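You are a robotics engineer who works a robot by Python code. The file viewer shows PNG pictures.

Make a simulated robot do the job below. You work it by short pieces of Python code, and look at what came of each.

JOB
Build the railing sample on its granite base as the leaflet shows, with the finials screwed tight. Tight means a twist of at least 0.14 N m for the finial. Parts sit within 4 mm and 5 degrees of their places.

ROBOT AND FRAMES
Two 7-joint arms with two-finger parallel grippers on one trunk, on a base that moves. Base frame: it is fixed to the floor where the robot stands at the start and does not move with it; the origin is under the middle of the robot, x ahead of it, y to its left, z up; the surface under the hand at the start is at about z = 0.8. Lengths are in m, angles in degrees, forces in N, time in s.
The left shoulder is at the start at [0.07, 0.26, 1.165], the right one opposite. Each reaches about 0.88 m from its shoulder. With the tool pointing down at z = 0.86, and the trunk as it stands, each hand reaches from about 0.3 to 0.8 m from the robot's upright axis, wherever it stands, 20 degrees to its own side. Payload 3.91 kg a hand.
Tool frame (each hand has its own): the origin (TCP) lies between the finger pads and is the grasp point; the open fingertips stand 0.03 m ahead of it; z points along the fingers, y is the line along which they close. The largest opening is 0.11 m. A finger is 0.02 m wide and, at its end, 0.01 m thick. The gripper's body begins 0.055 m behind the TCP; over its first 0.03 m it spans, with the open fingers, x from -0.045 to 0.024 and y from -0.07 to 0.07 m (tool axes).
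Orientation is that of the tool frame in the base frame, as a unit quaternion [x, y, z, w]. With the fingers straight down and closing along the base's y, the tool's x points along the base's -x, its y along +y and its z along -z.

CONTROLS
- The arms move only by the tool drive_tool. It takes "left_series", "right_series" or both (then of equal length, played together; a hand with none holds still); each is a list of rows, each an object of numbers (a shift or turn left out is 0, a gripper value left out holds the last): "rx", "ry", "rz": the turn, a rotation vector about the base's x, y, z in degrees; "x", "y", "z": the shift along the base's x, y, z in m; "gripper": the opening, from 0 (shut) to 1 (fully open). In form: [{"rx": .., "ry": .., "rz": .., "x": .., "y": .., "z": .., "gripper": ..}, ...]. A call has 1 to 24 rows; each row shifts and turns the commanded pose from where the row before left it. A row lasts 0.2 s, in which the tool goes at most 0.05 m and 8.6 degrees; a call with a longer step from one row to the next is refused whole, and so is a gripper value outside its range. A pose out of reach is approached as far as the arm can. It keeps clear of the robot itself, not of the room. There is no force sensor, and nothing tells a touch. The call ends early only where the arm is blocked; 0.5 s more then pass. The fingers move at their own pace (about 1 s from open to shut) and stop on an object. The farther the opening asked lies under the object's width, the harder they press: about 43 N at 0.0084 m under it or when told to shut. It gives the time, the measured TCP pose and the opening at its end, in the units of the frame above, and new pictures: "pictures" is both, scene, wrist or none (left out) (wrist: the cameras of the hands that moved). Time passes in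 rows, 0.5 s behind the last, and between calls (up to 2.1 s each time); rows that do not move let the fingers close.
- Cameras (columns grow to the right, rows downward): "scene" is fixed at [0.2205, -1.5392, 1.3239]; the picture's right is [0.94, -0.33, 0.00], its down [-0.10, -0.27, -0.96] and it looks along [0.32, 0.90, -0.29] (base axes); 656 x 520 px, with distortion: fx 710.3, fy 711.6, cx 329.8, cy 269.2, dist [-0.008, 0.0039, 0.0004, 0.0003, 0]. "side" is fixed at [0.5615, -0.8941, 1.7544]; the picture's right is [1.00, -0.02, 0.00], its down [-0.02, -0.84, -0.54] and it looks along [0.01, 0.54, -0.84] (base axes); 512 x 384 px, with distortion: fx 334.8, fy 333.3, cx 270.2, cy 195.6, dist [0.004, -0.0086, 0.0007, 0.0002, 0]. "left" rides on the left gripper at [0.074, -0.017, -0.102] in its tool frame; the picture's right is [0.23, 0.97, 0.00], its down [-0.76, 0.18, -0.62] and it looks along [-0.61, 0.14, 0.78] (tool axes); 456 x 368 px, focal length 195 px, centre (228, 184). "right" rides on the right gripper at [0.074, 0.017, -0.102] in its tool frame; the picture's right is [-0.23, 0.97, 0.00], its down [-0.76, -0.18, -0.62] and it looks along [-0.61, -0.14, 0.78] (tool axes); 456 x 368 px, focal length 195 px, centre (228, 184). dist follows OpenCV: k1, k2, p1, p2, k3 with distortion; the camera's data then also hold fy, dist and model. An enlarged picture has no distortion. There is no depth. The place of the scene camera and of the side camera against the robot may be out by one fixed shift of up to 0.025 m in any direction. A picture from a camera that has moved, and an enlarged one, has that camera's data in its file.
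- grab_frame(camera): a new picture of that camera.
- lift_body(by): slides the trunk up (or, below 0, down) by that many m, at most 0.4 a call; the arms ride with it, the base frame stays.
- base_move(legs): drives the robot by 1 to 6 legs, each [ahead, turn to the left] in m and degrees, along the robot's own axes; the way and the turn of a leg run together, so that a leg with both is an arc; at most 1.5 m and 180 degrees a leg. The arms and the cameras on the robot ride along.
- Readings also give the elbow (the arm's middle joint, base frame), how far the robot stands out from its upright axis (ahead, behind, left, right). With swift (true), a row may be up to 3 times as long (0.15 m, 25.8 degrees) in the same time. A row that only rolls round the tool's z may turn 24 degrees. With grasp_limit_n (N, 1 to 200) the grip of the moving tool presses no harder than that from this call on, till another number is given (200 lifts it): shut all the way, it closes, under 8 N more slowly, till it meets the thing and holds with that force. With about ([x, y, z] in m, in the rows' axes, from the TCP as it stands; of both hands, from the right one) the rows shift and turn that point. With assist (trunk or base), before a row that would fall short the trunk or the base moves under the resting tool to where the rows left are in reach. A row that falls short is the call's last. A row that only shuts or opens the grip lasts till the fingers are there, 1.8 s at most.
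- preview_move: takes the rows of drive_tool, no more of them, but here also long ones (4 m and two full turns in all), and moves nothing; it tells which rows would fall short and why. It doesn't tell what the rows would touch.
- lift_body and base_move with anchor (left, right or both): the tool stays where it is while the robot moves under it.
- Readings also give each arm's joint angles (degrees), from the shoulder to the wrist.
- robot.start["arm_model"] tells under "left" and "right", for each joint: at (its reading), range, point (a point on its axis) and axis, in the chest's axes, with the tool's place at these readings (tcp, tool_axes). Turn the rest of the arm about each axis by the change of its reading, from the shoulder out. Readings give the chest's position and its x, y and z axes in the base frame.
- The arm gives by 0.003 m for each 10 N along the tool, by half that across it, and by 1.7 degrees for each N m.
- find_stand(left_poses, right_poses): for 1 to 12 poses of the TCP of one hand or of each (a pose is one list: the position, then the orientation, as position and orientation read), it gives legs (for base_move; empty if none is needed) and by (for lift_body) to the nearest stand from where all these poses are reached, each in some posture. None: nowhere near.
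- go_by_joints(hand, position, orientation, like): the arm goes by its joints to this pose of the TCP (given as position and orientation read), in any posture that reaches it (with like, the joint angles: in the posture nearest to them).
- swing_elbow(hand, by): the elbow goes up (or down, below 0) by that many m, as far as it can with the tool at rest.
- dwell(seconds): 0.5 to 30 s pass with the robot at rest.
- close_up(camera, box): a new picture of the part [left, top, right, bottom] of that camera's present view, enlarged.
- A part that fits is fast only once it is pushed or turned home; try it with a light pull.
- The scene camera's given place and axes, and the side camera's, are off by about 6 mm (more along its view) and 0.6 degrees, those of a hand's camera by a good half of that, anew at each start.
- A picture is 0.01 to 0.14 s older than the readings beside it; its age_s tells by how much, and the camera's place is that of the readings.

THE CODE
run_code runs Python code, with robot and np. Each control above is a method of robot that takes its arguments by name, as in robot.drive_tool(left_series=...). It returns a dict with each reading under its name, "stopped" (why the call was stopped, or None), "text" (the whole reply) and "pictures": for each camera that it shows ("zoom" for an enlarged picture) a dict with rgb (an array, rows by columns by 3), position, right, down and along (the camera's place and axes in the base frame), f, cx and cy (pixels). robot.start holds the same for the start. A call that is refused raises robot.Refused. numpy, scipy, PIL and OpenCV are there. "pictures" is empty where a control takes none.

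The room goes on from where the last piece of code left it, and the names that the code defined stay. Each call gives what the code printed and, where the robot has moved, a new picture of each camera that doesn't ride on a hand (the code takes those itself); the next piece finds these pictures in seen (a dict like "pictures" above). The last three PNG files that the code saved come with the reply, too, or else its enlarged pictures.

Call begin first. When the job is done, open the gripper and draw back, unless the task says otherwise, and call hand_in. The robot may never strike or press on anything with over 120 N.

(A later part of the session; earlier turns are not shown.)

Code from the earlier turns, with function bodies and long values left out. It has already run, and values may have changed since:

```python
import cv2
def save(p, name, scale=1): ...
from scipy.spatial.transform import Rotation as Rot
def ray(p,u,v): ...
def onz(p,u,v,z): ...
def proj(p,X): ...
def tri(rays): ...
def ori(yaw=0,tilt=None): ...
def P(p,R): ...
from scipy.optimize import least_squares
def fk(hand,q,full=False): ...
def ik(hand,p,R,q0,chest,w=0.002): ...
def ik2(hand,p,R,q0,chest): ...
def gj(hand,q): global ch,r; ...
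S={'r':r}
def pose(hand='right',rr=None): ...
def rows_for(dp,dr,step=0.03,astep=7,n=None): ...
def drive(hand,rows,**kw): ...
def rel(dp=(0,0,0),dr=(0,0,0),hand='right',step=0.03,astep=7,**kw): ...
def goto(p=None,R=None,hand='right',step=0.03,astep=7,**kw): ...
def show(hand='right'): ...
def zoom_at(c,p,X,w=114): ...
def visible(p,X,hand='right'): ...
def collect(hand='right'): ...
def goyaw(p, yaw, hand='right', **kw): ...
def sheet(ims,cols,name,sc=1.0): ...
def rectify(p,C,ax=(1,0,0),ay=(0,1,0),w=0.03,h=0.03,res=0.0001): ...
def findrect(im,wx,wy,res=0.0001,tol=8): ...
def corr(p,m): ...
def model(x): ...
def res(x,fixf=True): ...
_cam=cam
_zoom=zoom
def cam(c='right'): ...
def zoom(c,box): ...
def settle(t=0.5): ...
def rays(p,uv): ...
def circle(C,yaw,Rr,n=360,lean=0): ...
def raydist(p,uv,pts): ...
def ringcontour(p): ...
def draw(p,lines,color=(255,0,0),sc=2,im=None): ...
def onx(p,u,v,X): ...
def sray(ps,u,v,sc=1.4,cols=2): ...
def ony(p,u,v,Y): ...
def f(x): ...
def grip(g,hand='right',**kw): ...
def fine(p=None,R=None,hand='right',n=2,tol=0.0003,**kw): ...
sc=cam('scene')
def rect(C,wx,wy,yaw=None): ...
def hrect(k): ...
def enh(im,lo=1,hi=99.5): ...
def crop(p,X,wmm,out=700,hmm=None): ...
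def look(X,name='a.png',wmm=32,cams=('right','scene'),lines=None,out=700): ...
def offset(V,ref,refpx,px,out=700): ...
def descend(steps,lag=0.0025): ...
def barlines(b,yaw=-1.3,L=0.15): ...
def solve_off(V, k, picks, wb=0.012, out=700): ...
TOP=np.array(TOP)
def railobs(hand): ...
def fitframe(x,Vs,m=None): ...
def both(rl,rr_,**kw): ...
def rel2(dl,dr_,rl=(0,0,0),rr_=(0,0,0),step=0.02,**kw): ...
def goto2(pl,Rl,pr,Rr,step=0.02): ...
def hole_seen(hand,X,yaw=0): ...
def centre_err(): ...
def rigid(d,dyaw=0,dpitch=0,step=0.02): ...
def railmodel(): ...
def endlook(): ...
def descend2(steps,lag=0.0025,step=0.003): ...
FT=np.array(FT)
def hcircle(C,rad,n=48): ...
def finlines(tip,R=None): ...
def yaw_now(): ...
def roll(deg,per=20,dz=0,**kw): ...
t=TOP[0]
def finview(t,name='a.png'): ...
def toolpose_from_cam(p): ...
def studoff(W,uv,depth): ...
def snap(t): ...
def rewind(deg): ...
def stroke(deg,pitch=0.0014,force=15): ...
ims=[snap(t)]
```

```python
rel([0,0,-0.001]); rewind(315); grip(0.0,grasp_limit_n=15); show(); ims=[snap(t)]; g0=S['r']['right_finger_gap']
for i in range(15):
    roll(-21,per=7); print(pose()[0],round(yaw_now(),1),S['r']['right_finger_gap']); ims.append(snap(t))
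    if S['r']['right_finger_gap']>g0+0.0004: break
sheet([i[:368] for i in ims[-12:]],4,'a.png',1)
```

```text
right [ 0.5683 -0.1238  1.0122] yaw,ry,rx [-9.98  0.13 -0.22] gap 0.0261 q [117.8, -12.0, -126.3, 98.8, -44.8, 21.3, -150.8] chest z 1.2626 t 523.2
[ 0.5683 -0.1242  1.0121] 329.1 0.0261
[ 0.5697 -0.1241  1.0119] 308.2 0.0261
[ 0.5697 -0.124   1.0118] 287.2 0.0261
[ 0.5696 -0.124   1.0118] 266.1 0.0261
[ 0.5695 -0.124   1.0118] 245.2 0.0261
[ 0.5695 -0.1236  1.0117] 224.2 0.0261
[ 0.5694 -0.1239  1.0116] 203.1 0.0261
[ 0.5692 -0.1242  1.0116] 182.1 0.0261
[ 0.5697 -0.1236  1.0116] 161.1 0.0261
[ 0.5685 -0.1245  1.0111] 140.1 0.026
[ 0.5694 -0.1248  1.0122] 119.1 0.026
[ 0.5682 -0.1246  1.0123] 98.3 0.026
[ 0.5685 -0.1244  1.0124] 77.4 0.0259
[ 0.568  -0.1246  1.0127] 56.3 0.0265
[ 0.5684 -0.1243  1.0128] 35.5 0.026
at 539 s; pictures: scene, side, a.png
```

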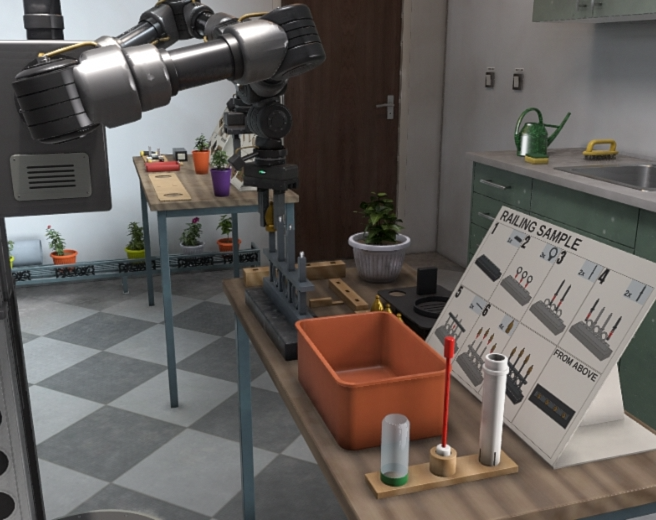

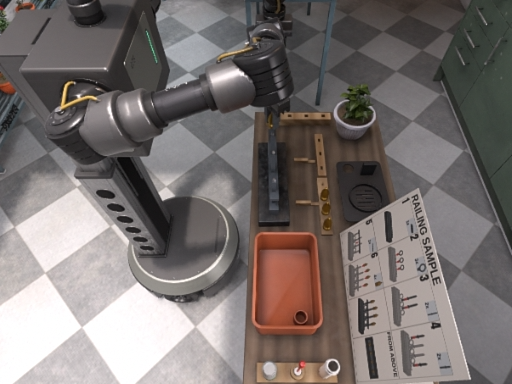

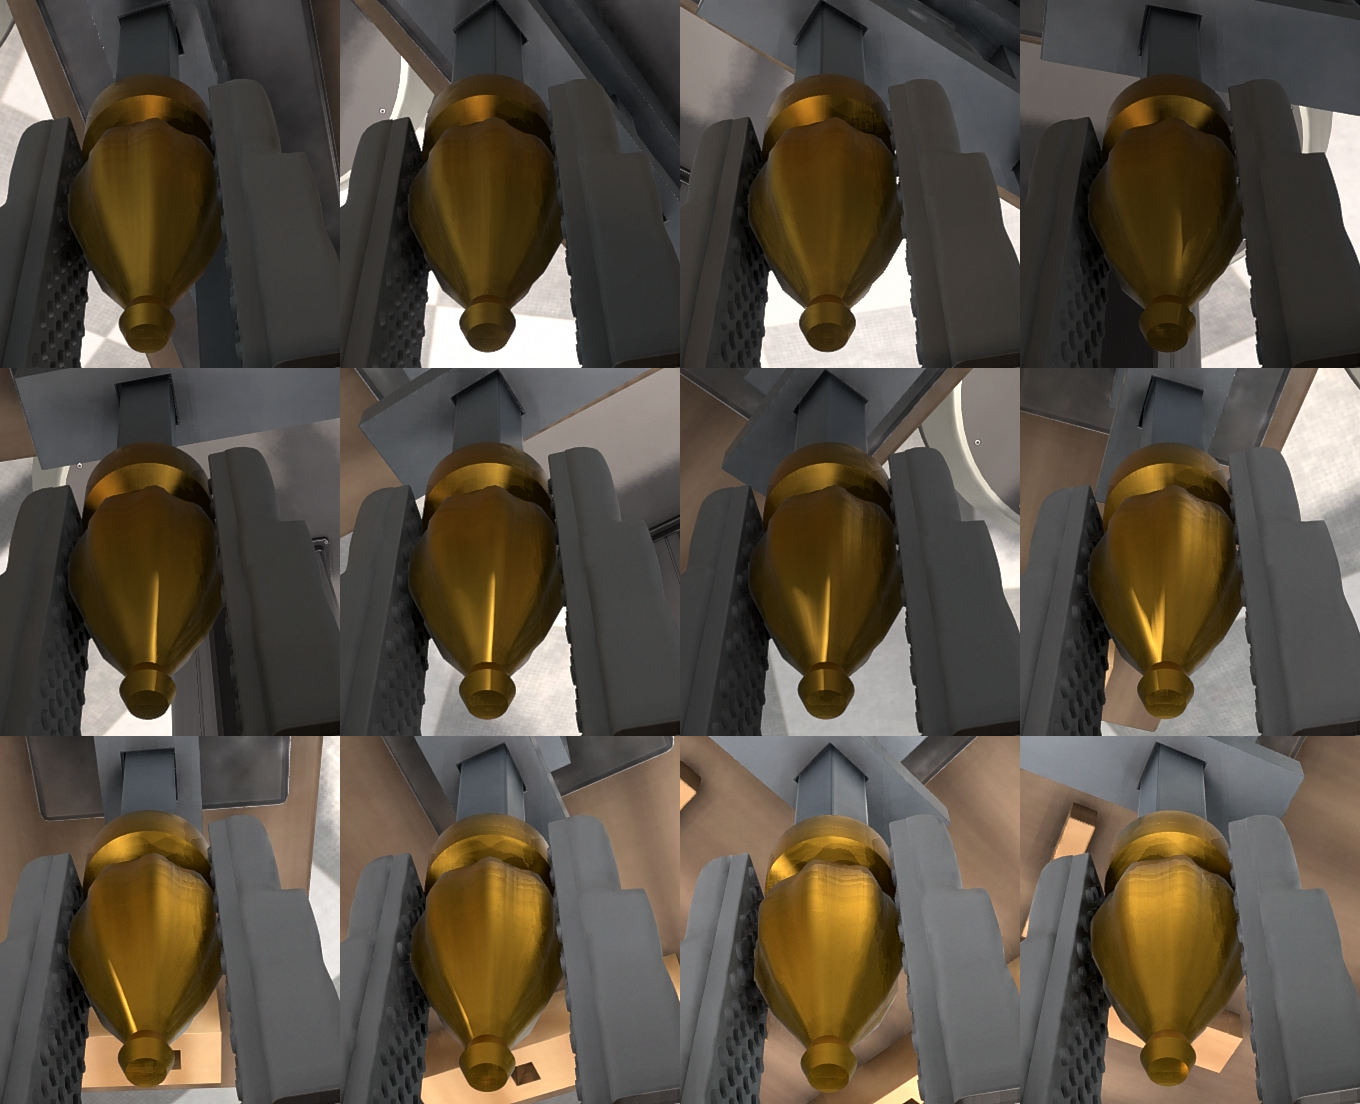

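```python
def camyaw():
    p=_cam('right'); return np.degrees(np.arctan2(p['right'][1],p['right'][0]))
def refshot():
    return _zoom('right',[60,0,420,130])
def imgrot(a,b_):
    """turn of the hand about the vertical between two shots, from the table and floor in the top of the picture"""
    ga,gb=[cv2.cvtColor(x['rgb'],cv2.COLOR_RGB2GRAY) for x in (a,b_)]
    m=np.zeros_like(ga); vmax=int(a['cy']+a['f']*(118-184)/195.2); m[4:vmax,4:-4]=255
    pts=cv2.goodFeaturesToTrack(ga,300,0.02,6,mask=m)
    q,st,err=cv2.calcOpticalFlowPyrLK(ga,gb,pts,None,winSize=(21,21),maxLevel=2)
    pts=pts[st[:,0]==1,0]; q=q[st[:,0]==1,0]
    # points taken at table height, or on the floor beyond the table's edge
    D=rays(a,pts+0.5); o=a['position']; X=o+D*((0.815-o[2])/D[:,2])[:,None]
    fl=X[:,0]<0.49; X[fl]=(o+D*((0.1-o[2])/D[:,2])[:,None])[fl]
    c=pose()[0]
    def f(x):
        R=Rot.from_rotvec([0,0,-np.radians(x[0])]); return (proj(a,R.apply(X-c)+c-np.array([x[1],x[2],0])/1000)-(q+0.5)).ravel()
    s_=least_squares(f,[0,0,0],loss='cauchy',f_scale=0.2); return s_.x.round(3),len(X),np.median(np.abs(s_.fun)).round(2)
def springback():
    y0=camyaw(); a=refshot(); grip(0.34); settle(); y1=camyaw(); b_=refshot()
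    print('reading %.3f deg'%((y1-y0+180)%360-180),'picture',imgrot(a,b_)); return a,b_
a,b_=springback(); show(); sheet([a,b_],2,'a.png')
```

```text
reading -0.586 deg picture (array([-0.396,  0.929,  0.356]), 116, np.float64(0.52))
right [ 0.5703 -0.1237  1.0129] yaw,ry,rx [34.91  0.04 -0.25] gap 0.037 q [104.1, -6.0, -106.6, 95.2, -71.0, 12.7, 155.1] chest z 1.2627 t 540.7
at 541 s; pictures: scene, side, a.png
```

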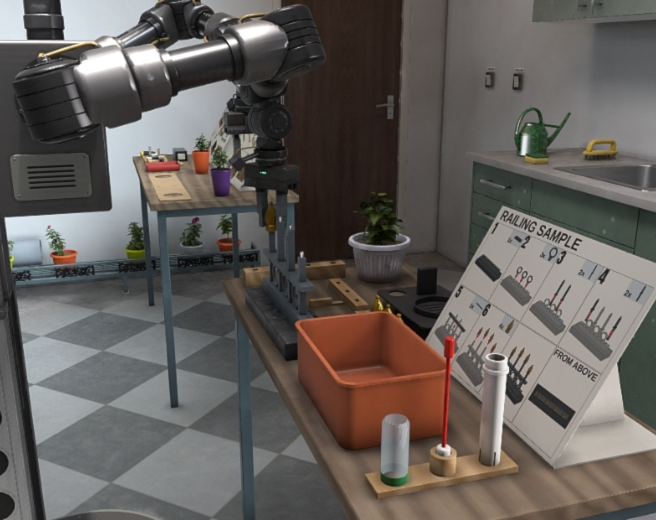

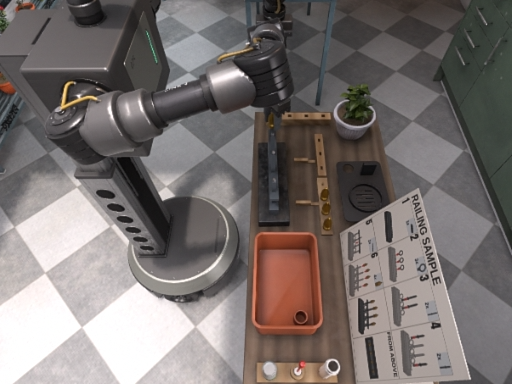

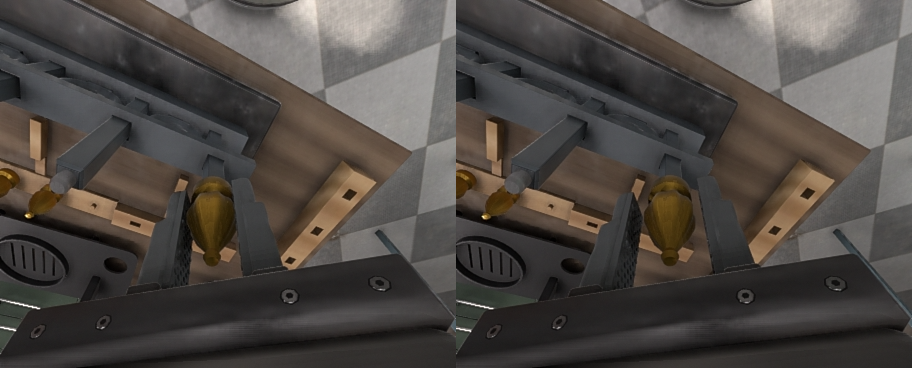

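```python
roll(87,per=15); settle(); ims=[snap(t)[:368]]
grip(0.0,grasp_limit_n=22); settle(); show(); print('control'); springback()
grip(0.0,grasp_limit_n=22); settle(); y0=camyaw(); ims.append(snap(t)[:368])
for i in range(4):
    roll(-4,per=2); print('lag %.2f'%((camyaw()-y0+4*(i+1)+180)%360-180),S['r']['right_finger_gap']); ims.append(snap(t)[:368])
springback(); roll(16); settle(); ims.append(snap(t)[:368])
sheet(ims,4,'a.png',1)
```

```text
right [ 0.5693 -0.1245  1.0125] yaw,ry,rx [122.1   -0.25  -0.27] gap 0.0259 q [110.8, -8.2, -116.0, 97.5, -59.0, 16.6, 72.2] chest z 1.2634 t 544.4
control
reading -0.163 deg picture (array([-0.002,  0.058,  0.265]), 64, np.float64(0.11))
lag 0.56 0.026
lag 0.98 0.0259
lag 0.82 0.0259
lag 0.66 0.0259
reading -0.488 deg picture (array([-0.566,  2.145, -0.264]), 55, np.float64(0.53))
at 553 s; pictures: scene, side, a.png
```

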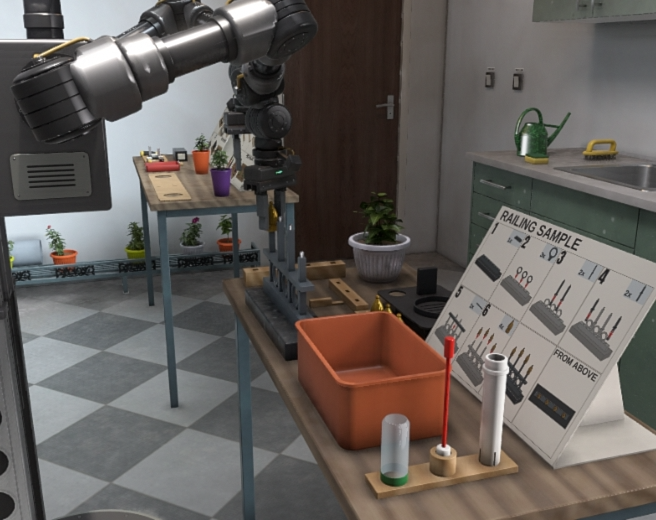

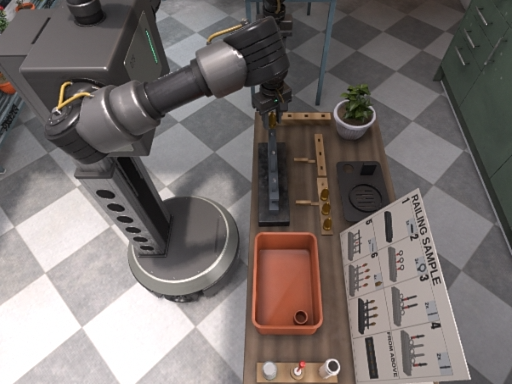

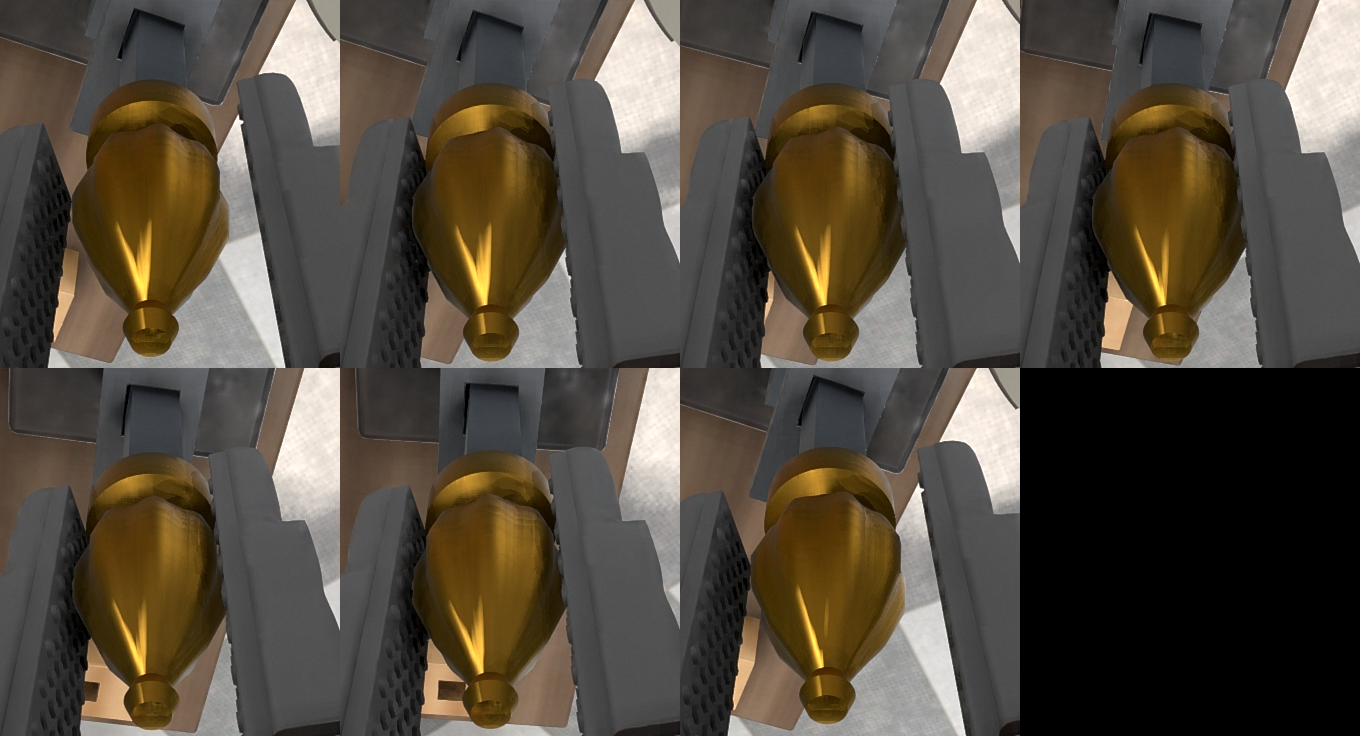

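```python
grip(0.42); rel([0,0,0.08],step=0.02); f_=FT[1]
goto([0.68,-0.2,1.09],ori(111.2)); goto(f_+[0,0,0.08],ori(111.2)); fine(f_+[0,0,0.02],ori(111.2),n=1); settle(); show()
def tipview(f_,name='a.png'):
    z=zoom('right',[185,110,285,191]); zs=crop(zoom_at('scene',sc,f_,w=109),f_-[0,0,0.005],90,736)
    sheet([draw(z,finlines(f_),sc=2,color=(0,255,0)),draw(zs,finlines(f_),sc=1,color=(0,255,0))],2,name,0.85); return z
z=tipview(f_)
```

```text
right [ 0.7361 -0.2973  0.8891] yaw,ry,rx [111.44  -0.19   0.28] gap 0.046 q [93.0, 4.7, -127.2, 63.0, -56.9, 18.5, 40.3] chest z 1.261 t 560.8
at 561 s; pictures: scene, side, a.png
```

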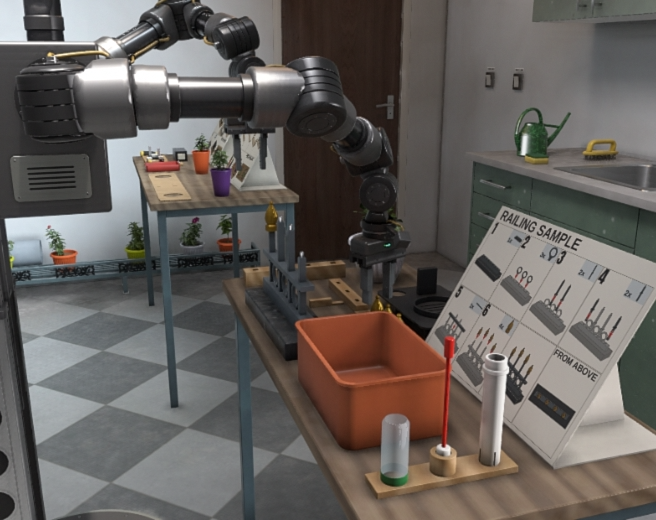

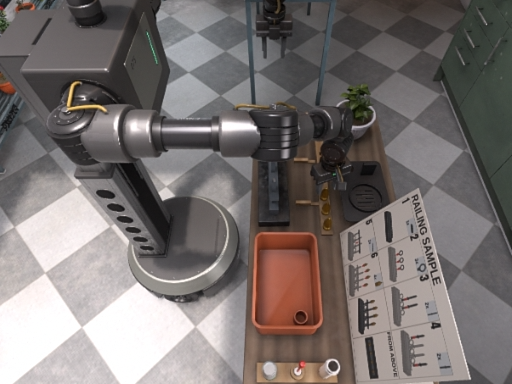

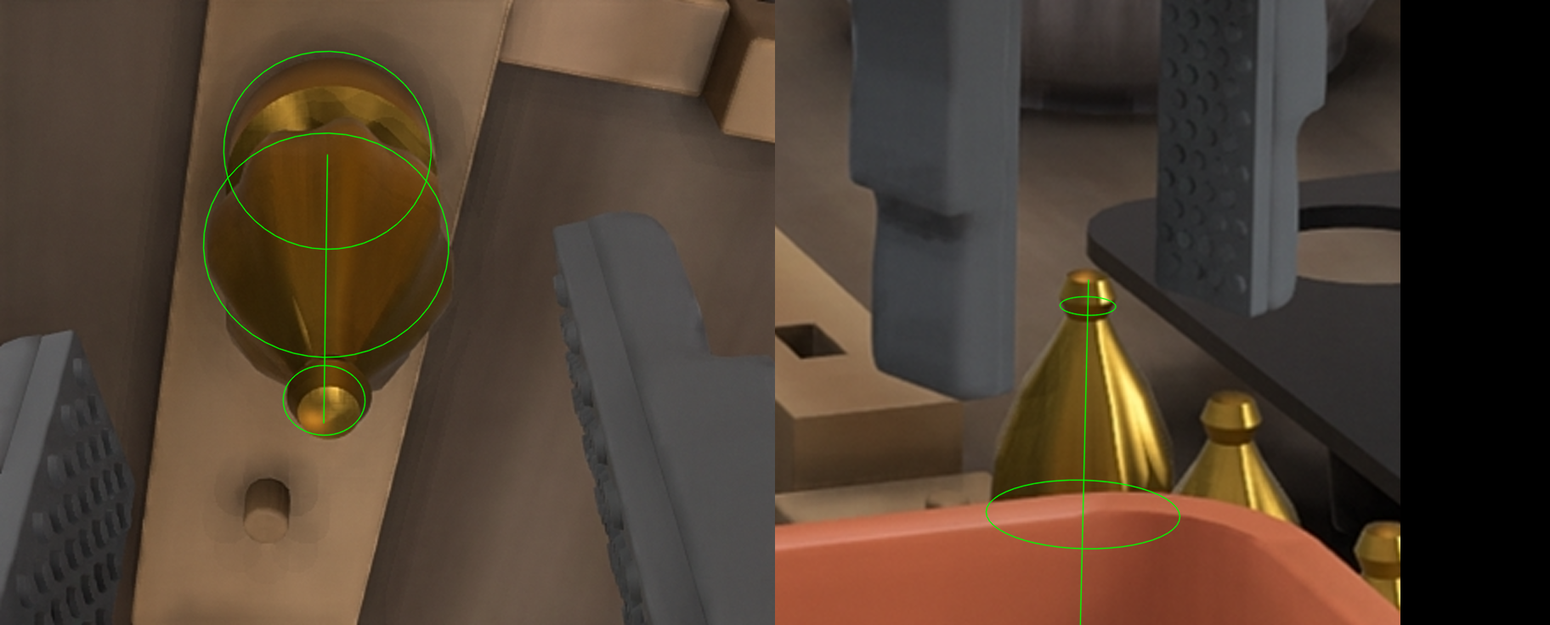

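```python
def pickfin(d):
    rel(d,step=0.012); settle(); show()
    print(grip(0.0,grasp_limit_n=15)); settle()
    rel([0,0,0.02],step=0.005); rel([0,0,0.05])
pickfin([0.0008,0,-0.046])
t=TOP[3]
goto([0.69,-0.32,1.07],ori(150)); goto([t[0],t[1],1.075],ori(180)); fine([t[0],t[1]-0.0005,t[2]+0.034+0.038],ori(180),n=1); settle(); show()
W1=finview(t); roll(76,per=10); settle(); show(); W2=finview(t,'b.png')
```

```text
right [ 0.7379 -0.2966  0.844 ] yaw,ry,rx [111.44  -0.19   0.28] gap 0.046 q [85.5, 2.9, -125.8, 54.6, -56.6, 15.9, 35.3] chest z 1.2684 t 562.7
0.0262
right [ 0.5684 -0.3384  1.0611] yaw,ry,rx [179.66  -0.46   0.23] gap 0.0262 q [118.0, 24.1, -119.2, 120.3, -62.5, 13.4, 2.2] chest z 1.2697 t 572.7
right [ 0.5686 -0.3371  1.063 ] yaw,ry,rx [-104.54    0.05    0.25] gap 0.0262 q [120.6, 22.5, -123.6, 120.0, -58.2, 14.7, -73.5] chest z 1.27 t 575.2
at 575 s; pictures: scene, side, a.png, b.png
```

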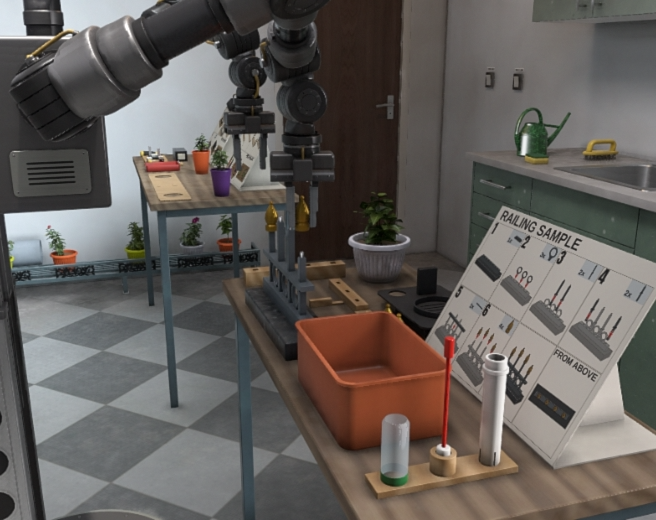

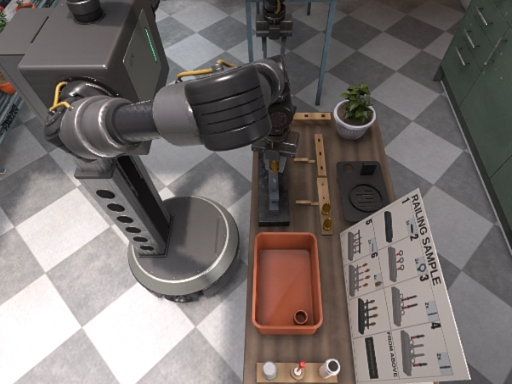

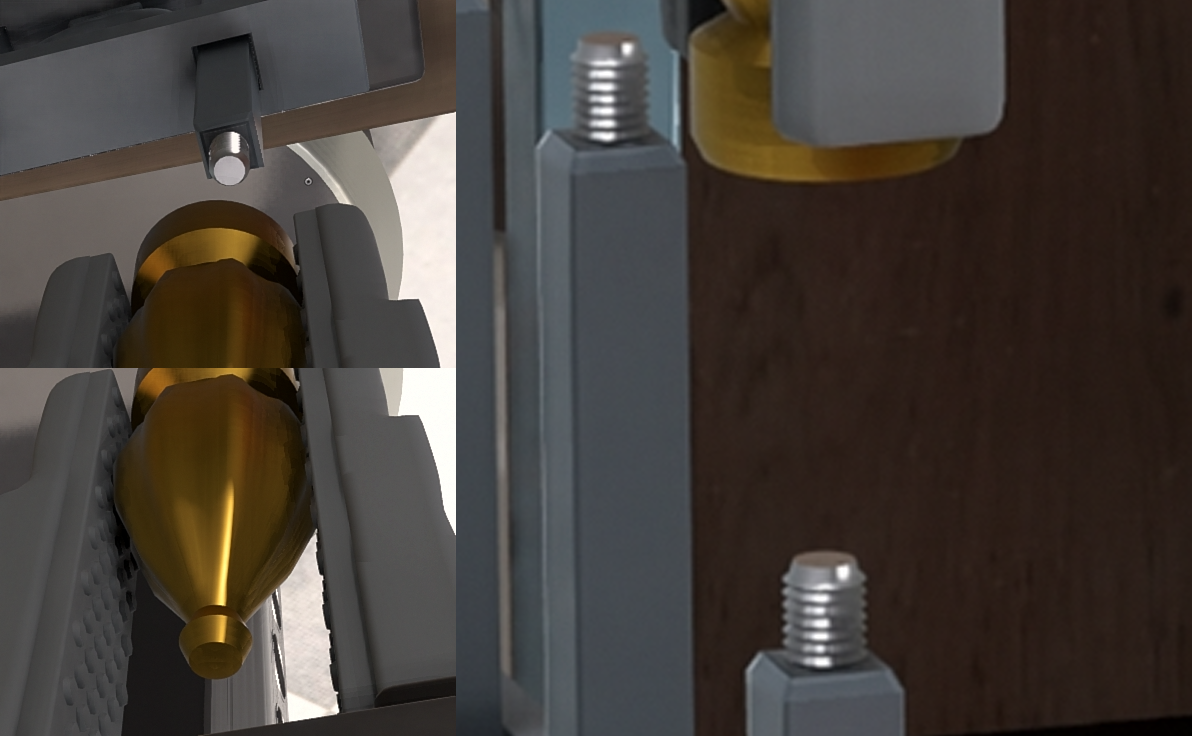

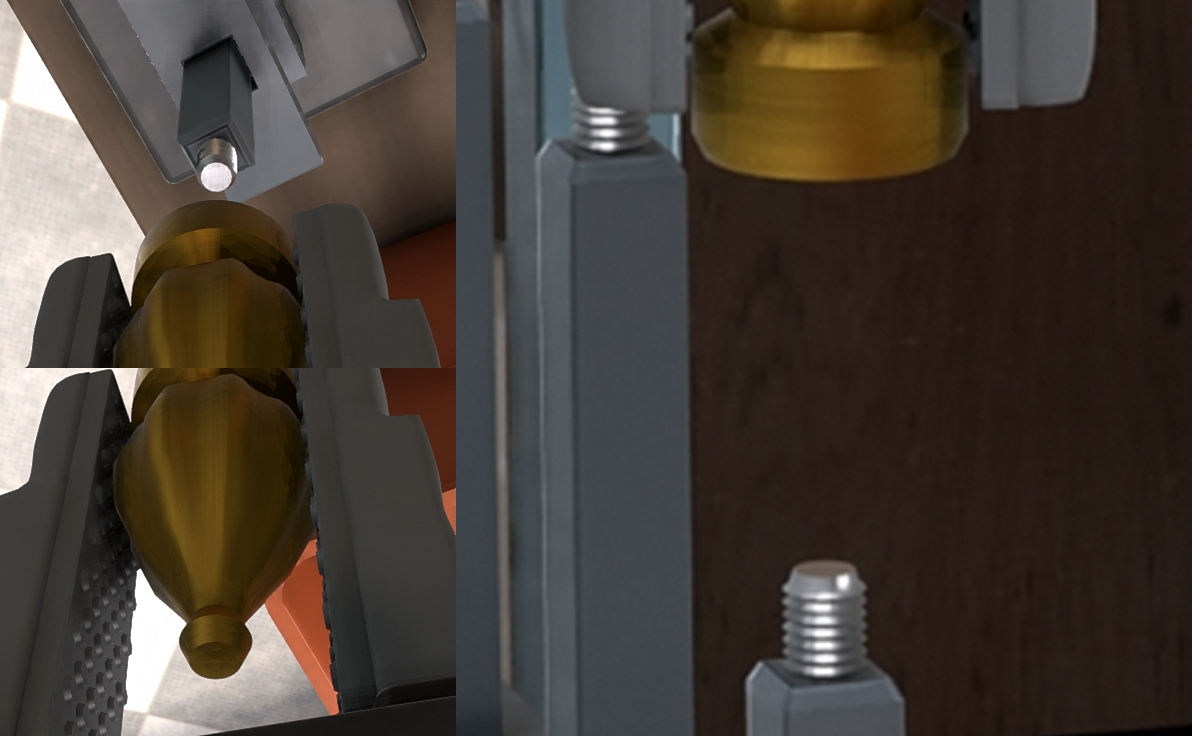

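```python
def solve_stud(uv1,uv2,col,stud,bot):
    zs=W2[2]; c=ony(zs,col[0]-456,col[1],t[1]); s0=ony(zs,stud[0]-456,stud[1],t[1]); bz=ony(zs,col[0]-456,bot,t[1]-0.0122)[2]
    gap=bz-s0[2]; dep=gap+0.0343
    a,b_=studoff(W1,uv1,dep),studoff(W2,uv2,dep)
    print('gap %.1f'%(gap*1000),'wrist',a,b_,'scene dx at equal y %.2f'%((s0[0]-c[0])*1000)); 
    dy=(a[1]+b_[1])/2; k=(t[0]-zs['position'][0])/(t[1]-zs['position'][1]); dx=(s0[0]-c[0])*1000+k*dy
    print('move',dx,dy); return np.array([dx,dy,-(gap-0.003)*1000])/1000
d=solve_stud((229,170),(217,177),(831,110),(824,568),182)
rel(d,step=0.008); settle(); show(); W3=finview(t)
```

```text
gap 41.1 wrist [-1.8181 -1.7438] [-1.4608 -2.4794] scene dx at equal y -1.13
move -1.779279424595944 -2.11159814752071
right [ 0.5663 -0.341   1.0245] yaw,ry,rx [-104.54    0.21    0.27] gap 0.0262 q [115.8, 22.3, -125.0, 119.9, -57.2, 9.3, -73.8] chest z 1.27 t 577.1
at 577 s; pictures: scene, side, a.png
```

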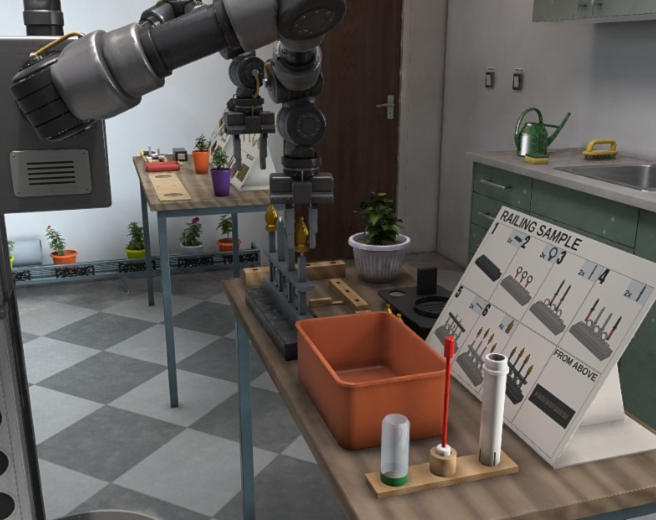

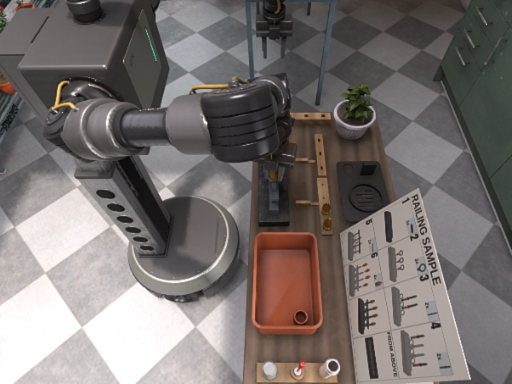

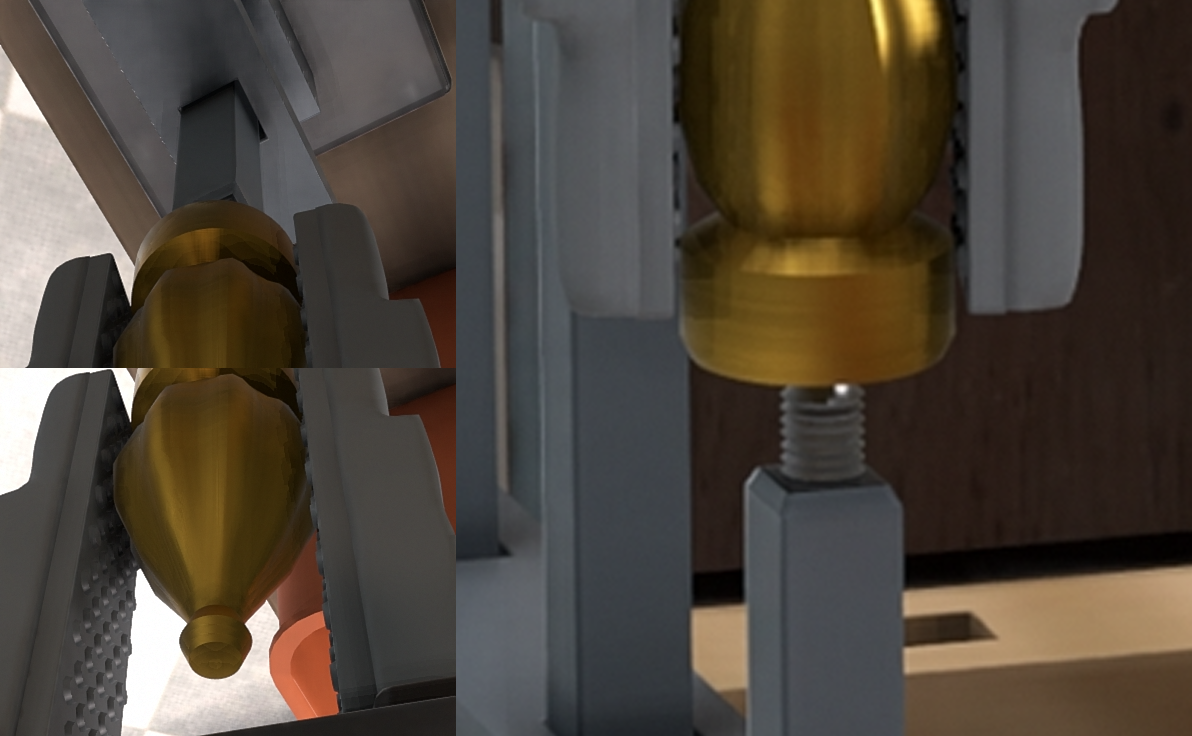

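```python
rel([0.0004,0,0])
lag=descend([0.003,0.002,0.002,0.002,0.002,0.001],lag=0.0018)
settle(); show(); ims=[snap(t)]
if pose()[0][2]<1.0185:
    for i in range(4):
        roll(-57,per=8); print(pose()[0],round(yaw_now(),1),S['r']['right_finger_gap'],S['r']['right_joint angles']); ims.append(snap(t))
sheet(ims,5,'a.png',0.9)
```

```text
[ 0.567  -0.3399  1.0207] lag -0.9
[ 0.567  -0.3395  1.0182] lag -1.4
[ 0.5673 -0.3394  1.0172] lag -0.4
[ 0.5673 -0.3391  1.0172] lag 1.6
[ 0.5687 -0.3407  1.0175] lag 3.9
right [ 0.5688 -0.3405  1.0175] yaw,ry,rx [-104.54   -0.02    0.16] gap 0.0262 q [114.7, 22.0, -125.2, 119.4, -57.0, 8.3, -74.0] chest z 1.2698 t 580.6
[ 0.5688 -0.3409  1.017 ] 198.9 0.0261 [113.1, 23.1, -122.5, 119.7, -59.7, 7.2, -17.5]
[ 0.5673 -0.3399  1.0159] 141.7 0.0261 [111.3, 24.0, -120.1, 119.4, -62.2, 6.6, 39.1]
[ 0.5671 -0.3401  1.0155] 84.9 0.0261 [109.3, 24.7, -116.5, 119.4, -66.0, 6.0, 96.0]
[ 0.568  -0.3399  1.016 ] 27.8 0.0259 [107.7, 25.3, -114.3, 119.0, -68.3, 6.0, 152.5]
at 589 s; pictures: scene, side, a.png
```

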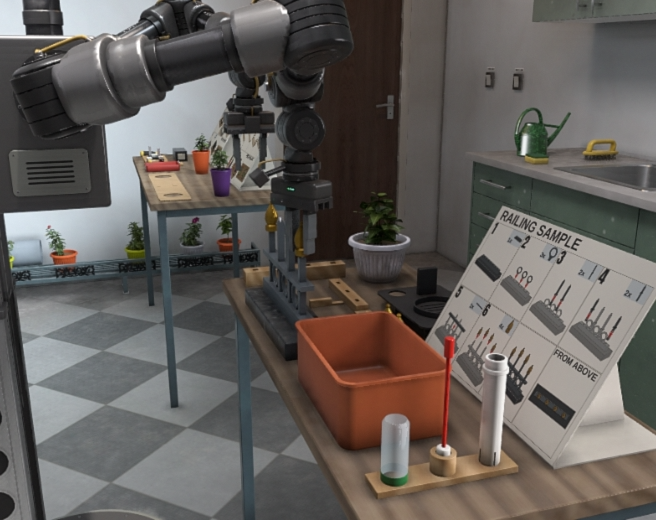

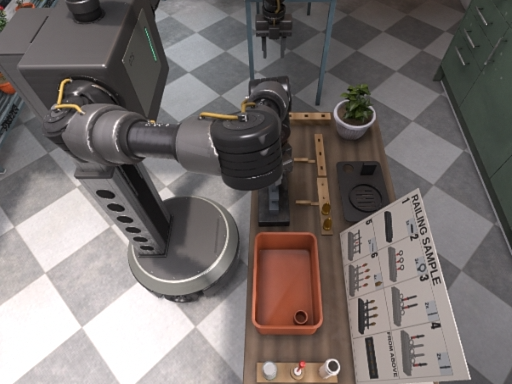

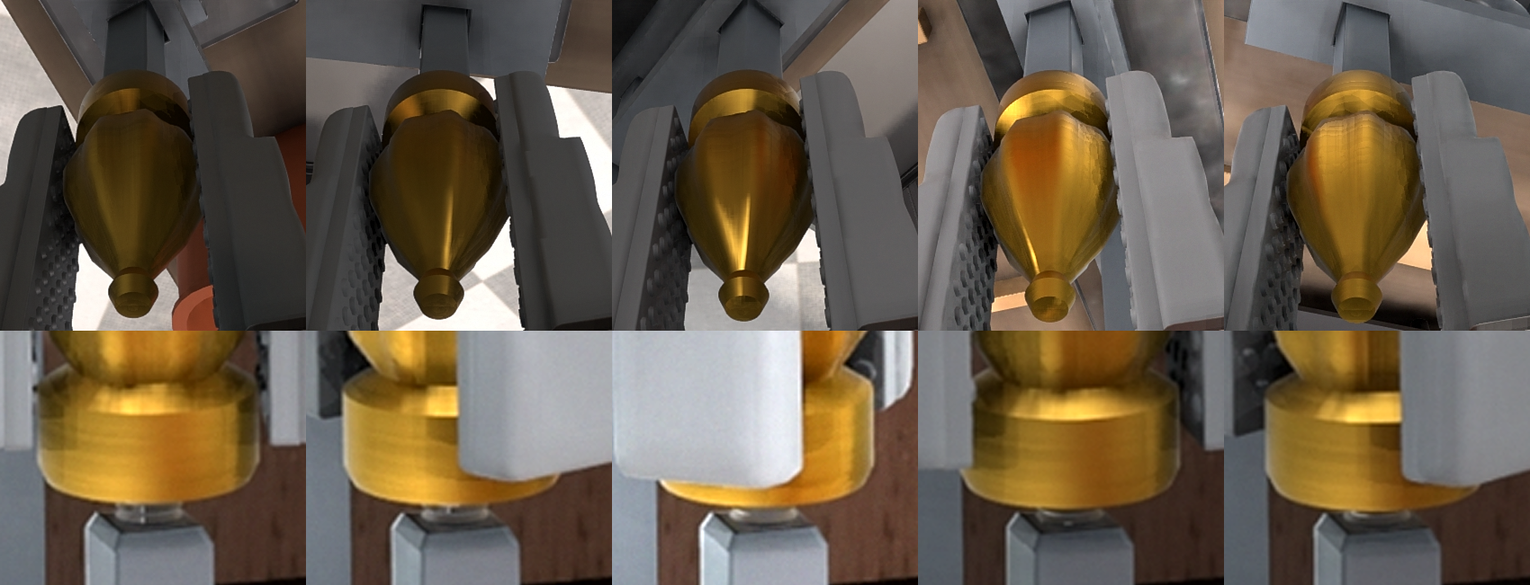

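```python
def stroke(deg,force=15):
    grip(0.0,grasp_limit_n=force); g0=S['r']['right_finger_gap']; rel([0,0,-0.0011*deg/315])
    ok=roll(-deg,per=9); print('stroke',deg,pose()[0],round(yaw_now(),1),'gap',g0,S['r']['right_finger_gap'],S['r']['right_joint angles']); return ok
rel([0,0,0.0022]); ims=[]
for i in range(3):
    if not rewind(315): break
    show()
    if not stroke(315): break
    ims.append(snap(t))
sheet(ims,4,'a.png',1)
```

```text
right [ 0.5673 -0.3406  1.0139] yaw,ry,rx [-17.25   0.34   0.05] gap 0.037 q [115.4, 21.0, -127.8, 119.2, -54.7, 8.4, -161.3] chest z 1.2708 t 595.8
stroke 315 [ 0.5682 -0.3408  1.0137] 27.7 gap 0.0263 0.0263 [105.6, 25.8, -110.8, 118.3, -71.8, 6.2, 152.0]
right [ 0.5679 -0.3406  1.0135] yaw,ry,rx [-17.25   0.18  -0.44] gap 0.0373 q [115.2, 21.1, -126.6, 119.3, -56.0, 8.3, -161.0] chest z 1.2662 t 610.9
stroke 315 [ 0.5677 -0.3401  1.012 ] 27.5 gap 0.0263 0.0263 [105.1, 25.9, -110.9, 118.5, -71.6, 5.2, 152.2]
right [ 0.5677 -0.3403  1.0128] yaw,ry,rx [-17.25   0.15  -0.21] gap 0.0366 q [114.9, 21.2, -126.8, 119.2, -55.8, 8.0, -161.1] chest z 1.2694 t 627.4
stroke 315 [ 0.5673 -0.3406  1.0111] 27.9 gap 0.0262 0.0262 [104.9, 25.9, -110.7, 118.2, -71.8, 5.5, 151.7]
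at 638 s; pictures: scene, side, a.png
```

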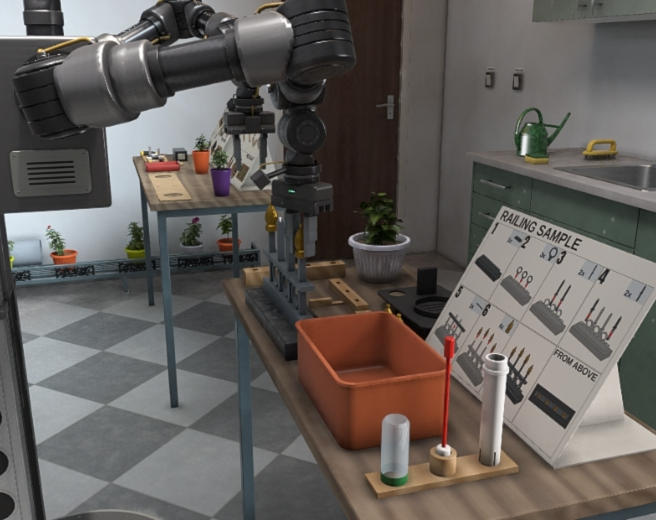

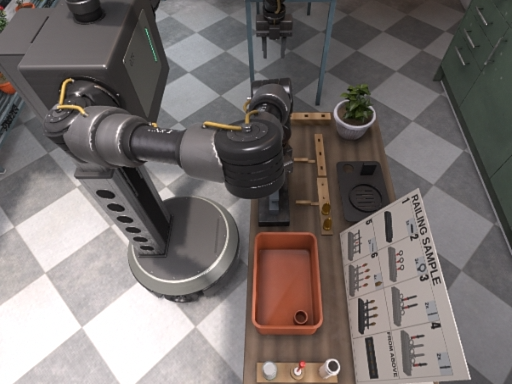

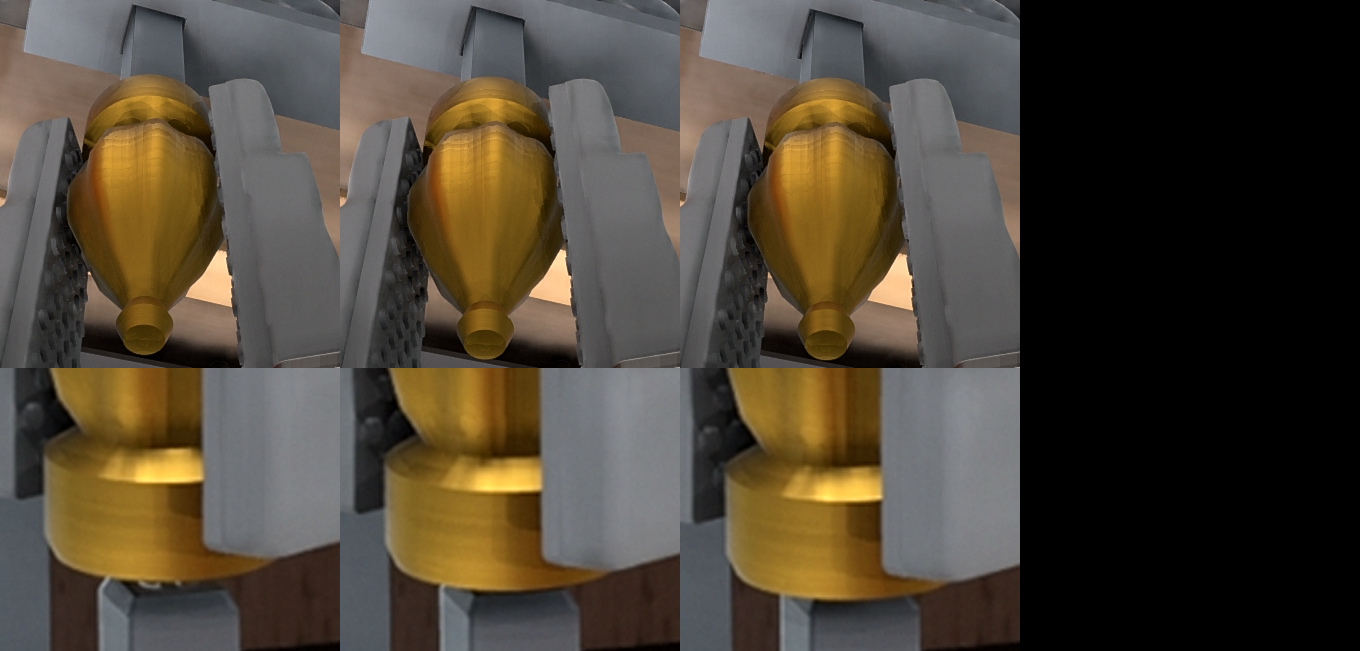

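```python
def laststroke(fast,n,step=12,force=18):
    grip(0.0,grasp_limit_n=force); rel([0,0,-0.0006]); settle(); y0=camyaw(); g0=S['r']['right_finger_gap']; tot=fast; ims=[snap(t)[:368]]
    if fast: roll(-fast,per=9)
    high=0
    for i in range(n):
        roll(-step,per=4); tot+=step; lg=(camyaw()-y0+tot+180)%360-180; g=S['r']['right_finger_gap']
        print(tot,'lag %.2f'%lg,g,pose()[0]); ims.append(snap(t)[:368])
        high=high+1 if lg>0.45 else 0
        if g>g0+0.0003 or high>=2: break
    return ims
rewind(315); ims=laststroke(135,15)
sheet([ims[0]]+ims[1:][-7:],4,'a.png',1)
```

```text
147 lag -0.05 0.0259 [ 0.5676 -0.3401  1.0111]
159 lag -0.02 0.0259 [ 0.5681 -0.3396  1.0107]
171 lag 0.22 0.0258 [ 0.5682 -0.3396  1.0107]
183 lag 0.04 0.0261 [ 0.5682 -0.3396  1.0106]
195 lag 0.15 0.0261 [ 0.5681 -0.3396  1.0106]
207 lag 0.06 0.0261 [ 0.5682 -0.3395  1.0106]
219 lag 0.04 0.0261 [ 0.5681 -0.3395  1.0105]
231 lag -0.28 0.0261 [ 0.568  -0.3398  1.0105]
243 lag -0.02 0.0261 [ 0.5681 -0.3397  1.0104]
255 lag 0.13 0.0261 [ 0.568  -0.3397  1.0104]
267 lag 0.25 0.0258 [ 0.5681 -0.3395  1.0105]
279 lag 0.32 0.0258 [ 0.5681 -0.3395  1.0104]
291 lag 0.21 0.0263 [ 0.5681 -0.3396  1.0105]
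303 lag 0.22 0.0257 [ 0.5681 -0.3395  1.0106]
315 lag 0.44 0.0259 [ 0.5684 -0.3394  1.0107]
at 664 s; pictures: scene, side, a.png
```

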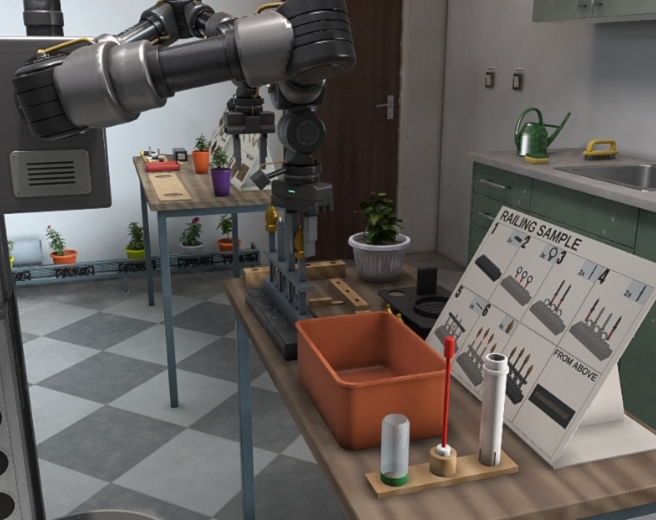

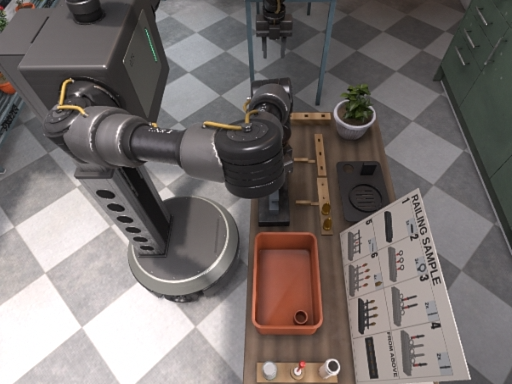

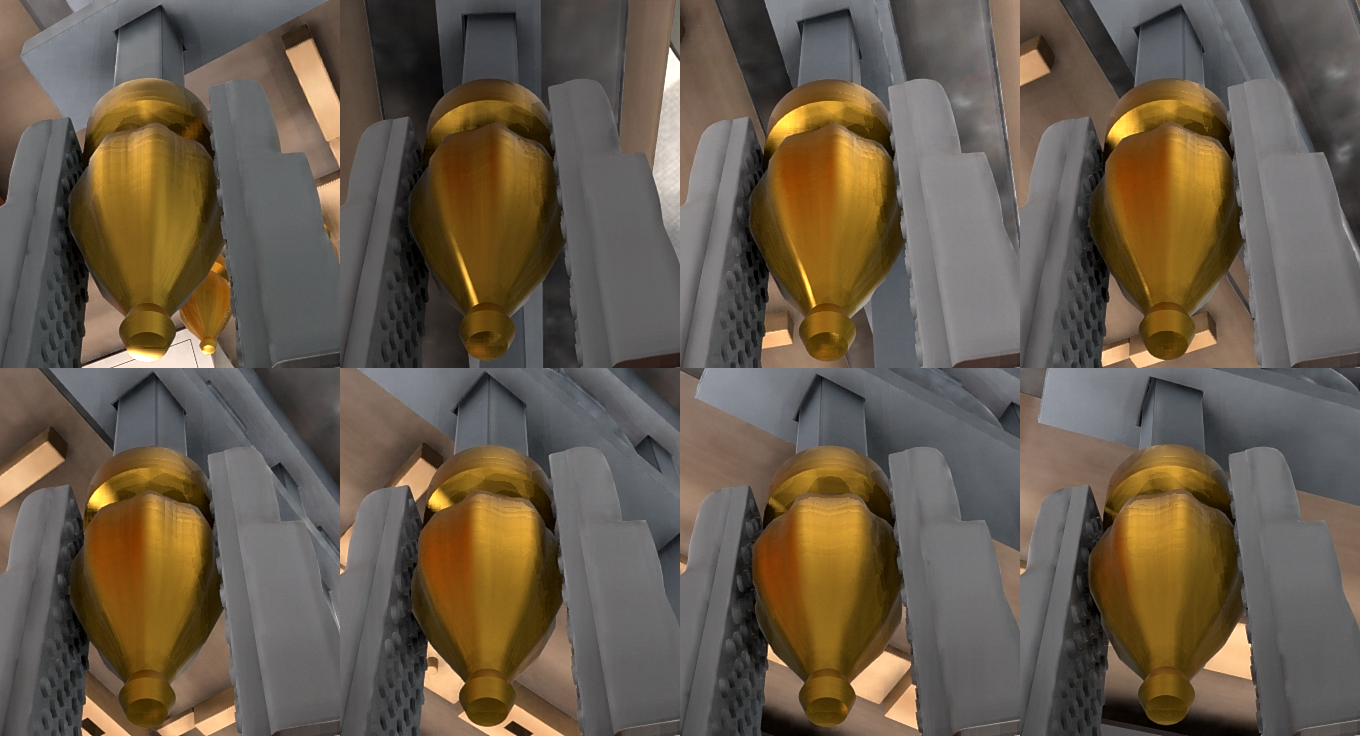

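```python
springback()
def nip(back,force=22,n=4,step=4):
    roll(back,per=15); settle(); ims=[snap(t)[:368]]
    grip(0.0,grasp_limit_n=force); settle(); y0=camyaw(); ims.append(snap(t)[:368])
    for i in range(n):
        roll(-step,per=2); print('lag %.2f'%((camyaw()-y0+step*(i+1)+180)%360-180),S['r']['right_finger_gap']); ims.append(snap(t)[:368])
    springback(); roll(step*n); settle(); ims.append(snap(t)[:368])
    sheet(ims,4,'a.png',1)
nip(88)
```

```text
reading -0.472 deg picture (array([-0.722,  0.022,  0.188]), 177, np.float64(1.28))
lag 0.72 0.0262
lag 0.82 0.0262
lag 0.62 0.0262
lag 0.44 0.0258
reading -0.482 deg picture (array([-0.772,  0.048,  0.789]), 66, np.float64(0.26))
at 674 s; pictures: scene, side, a.png
```

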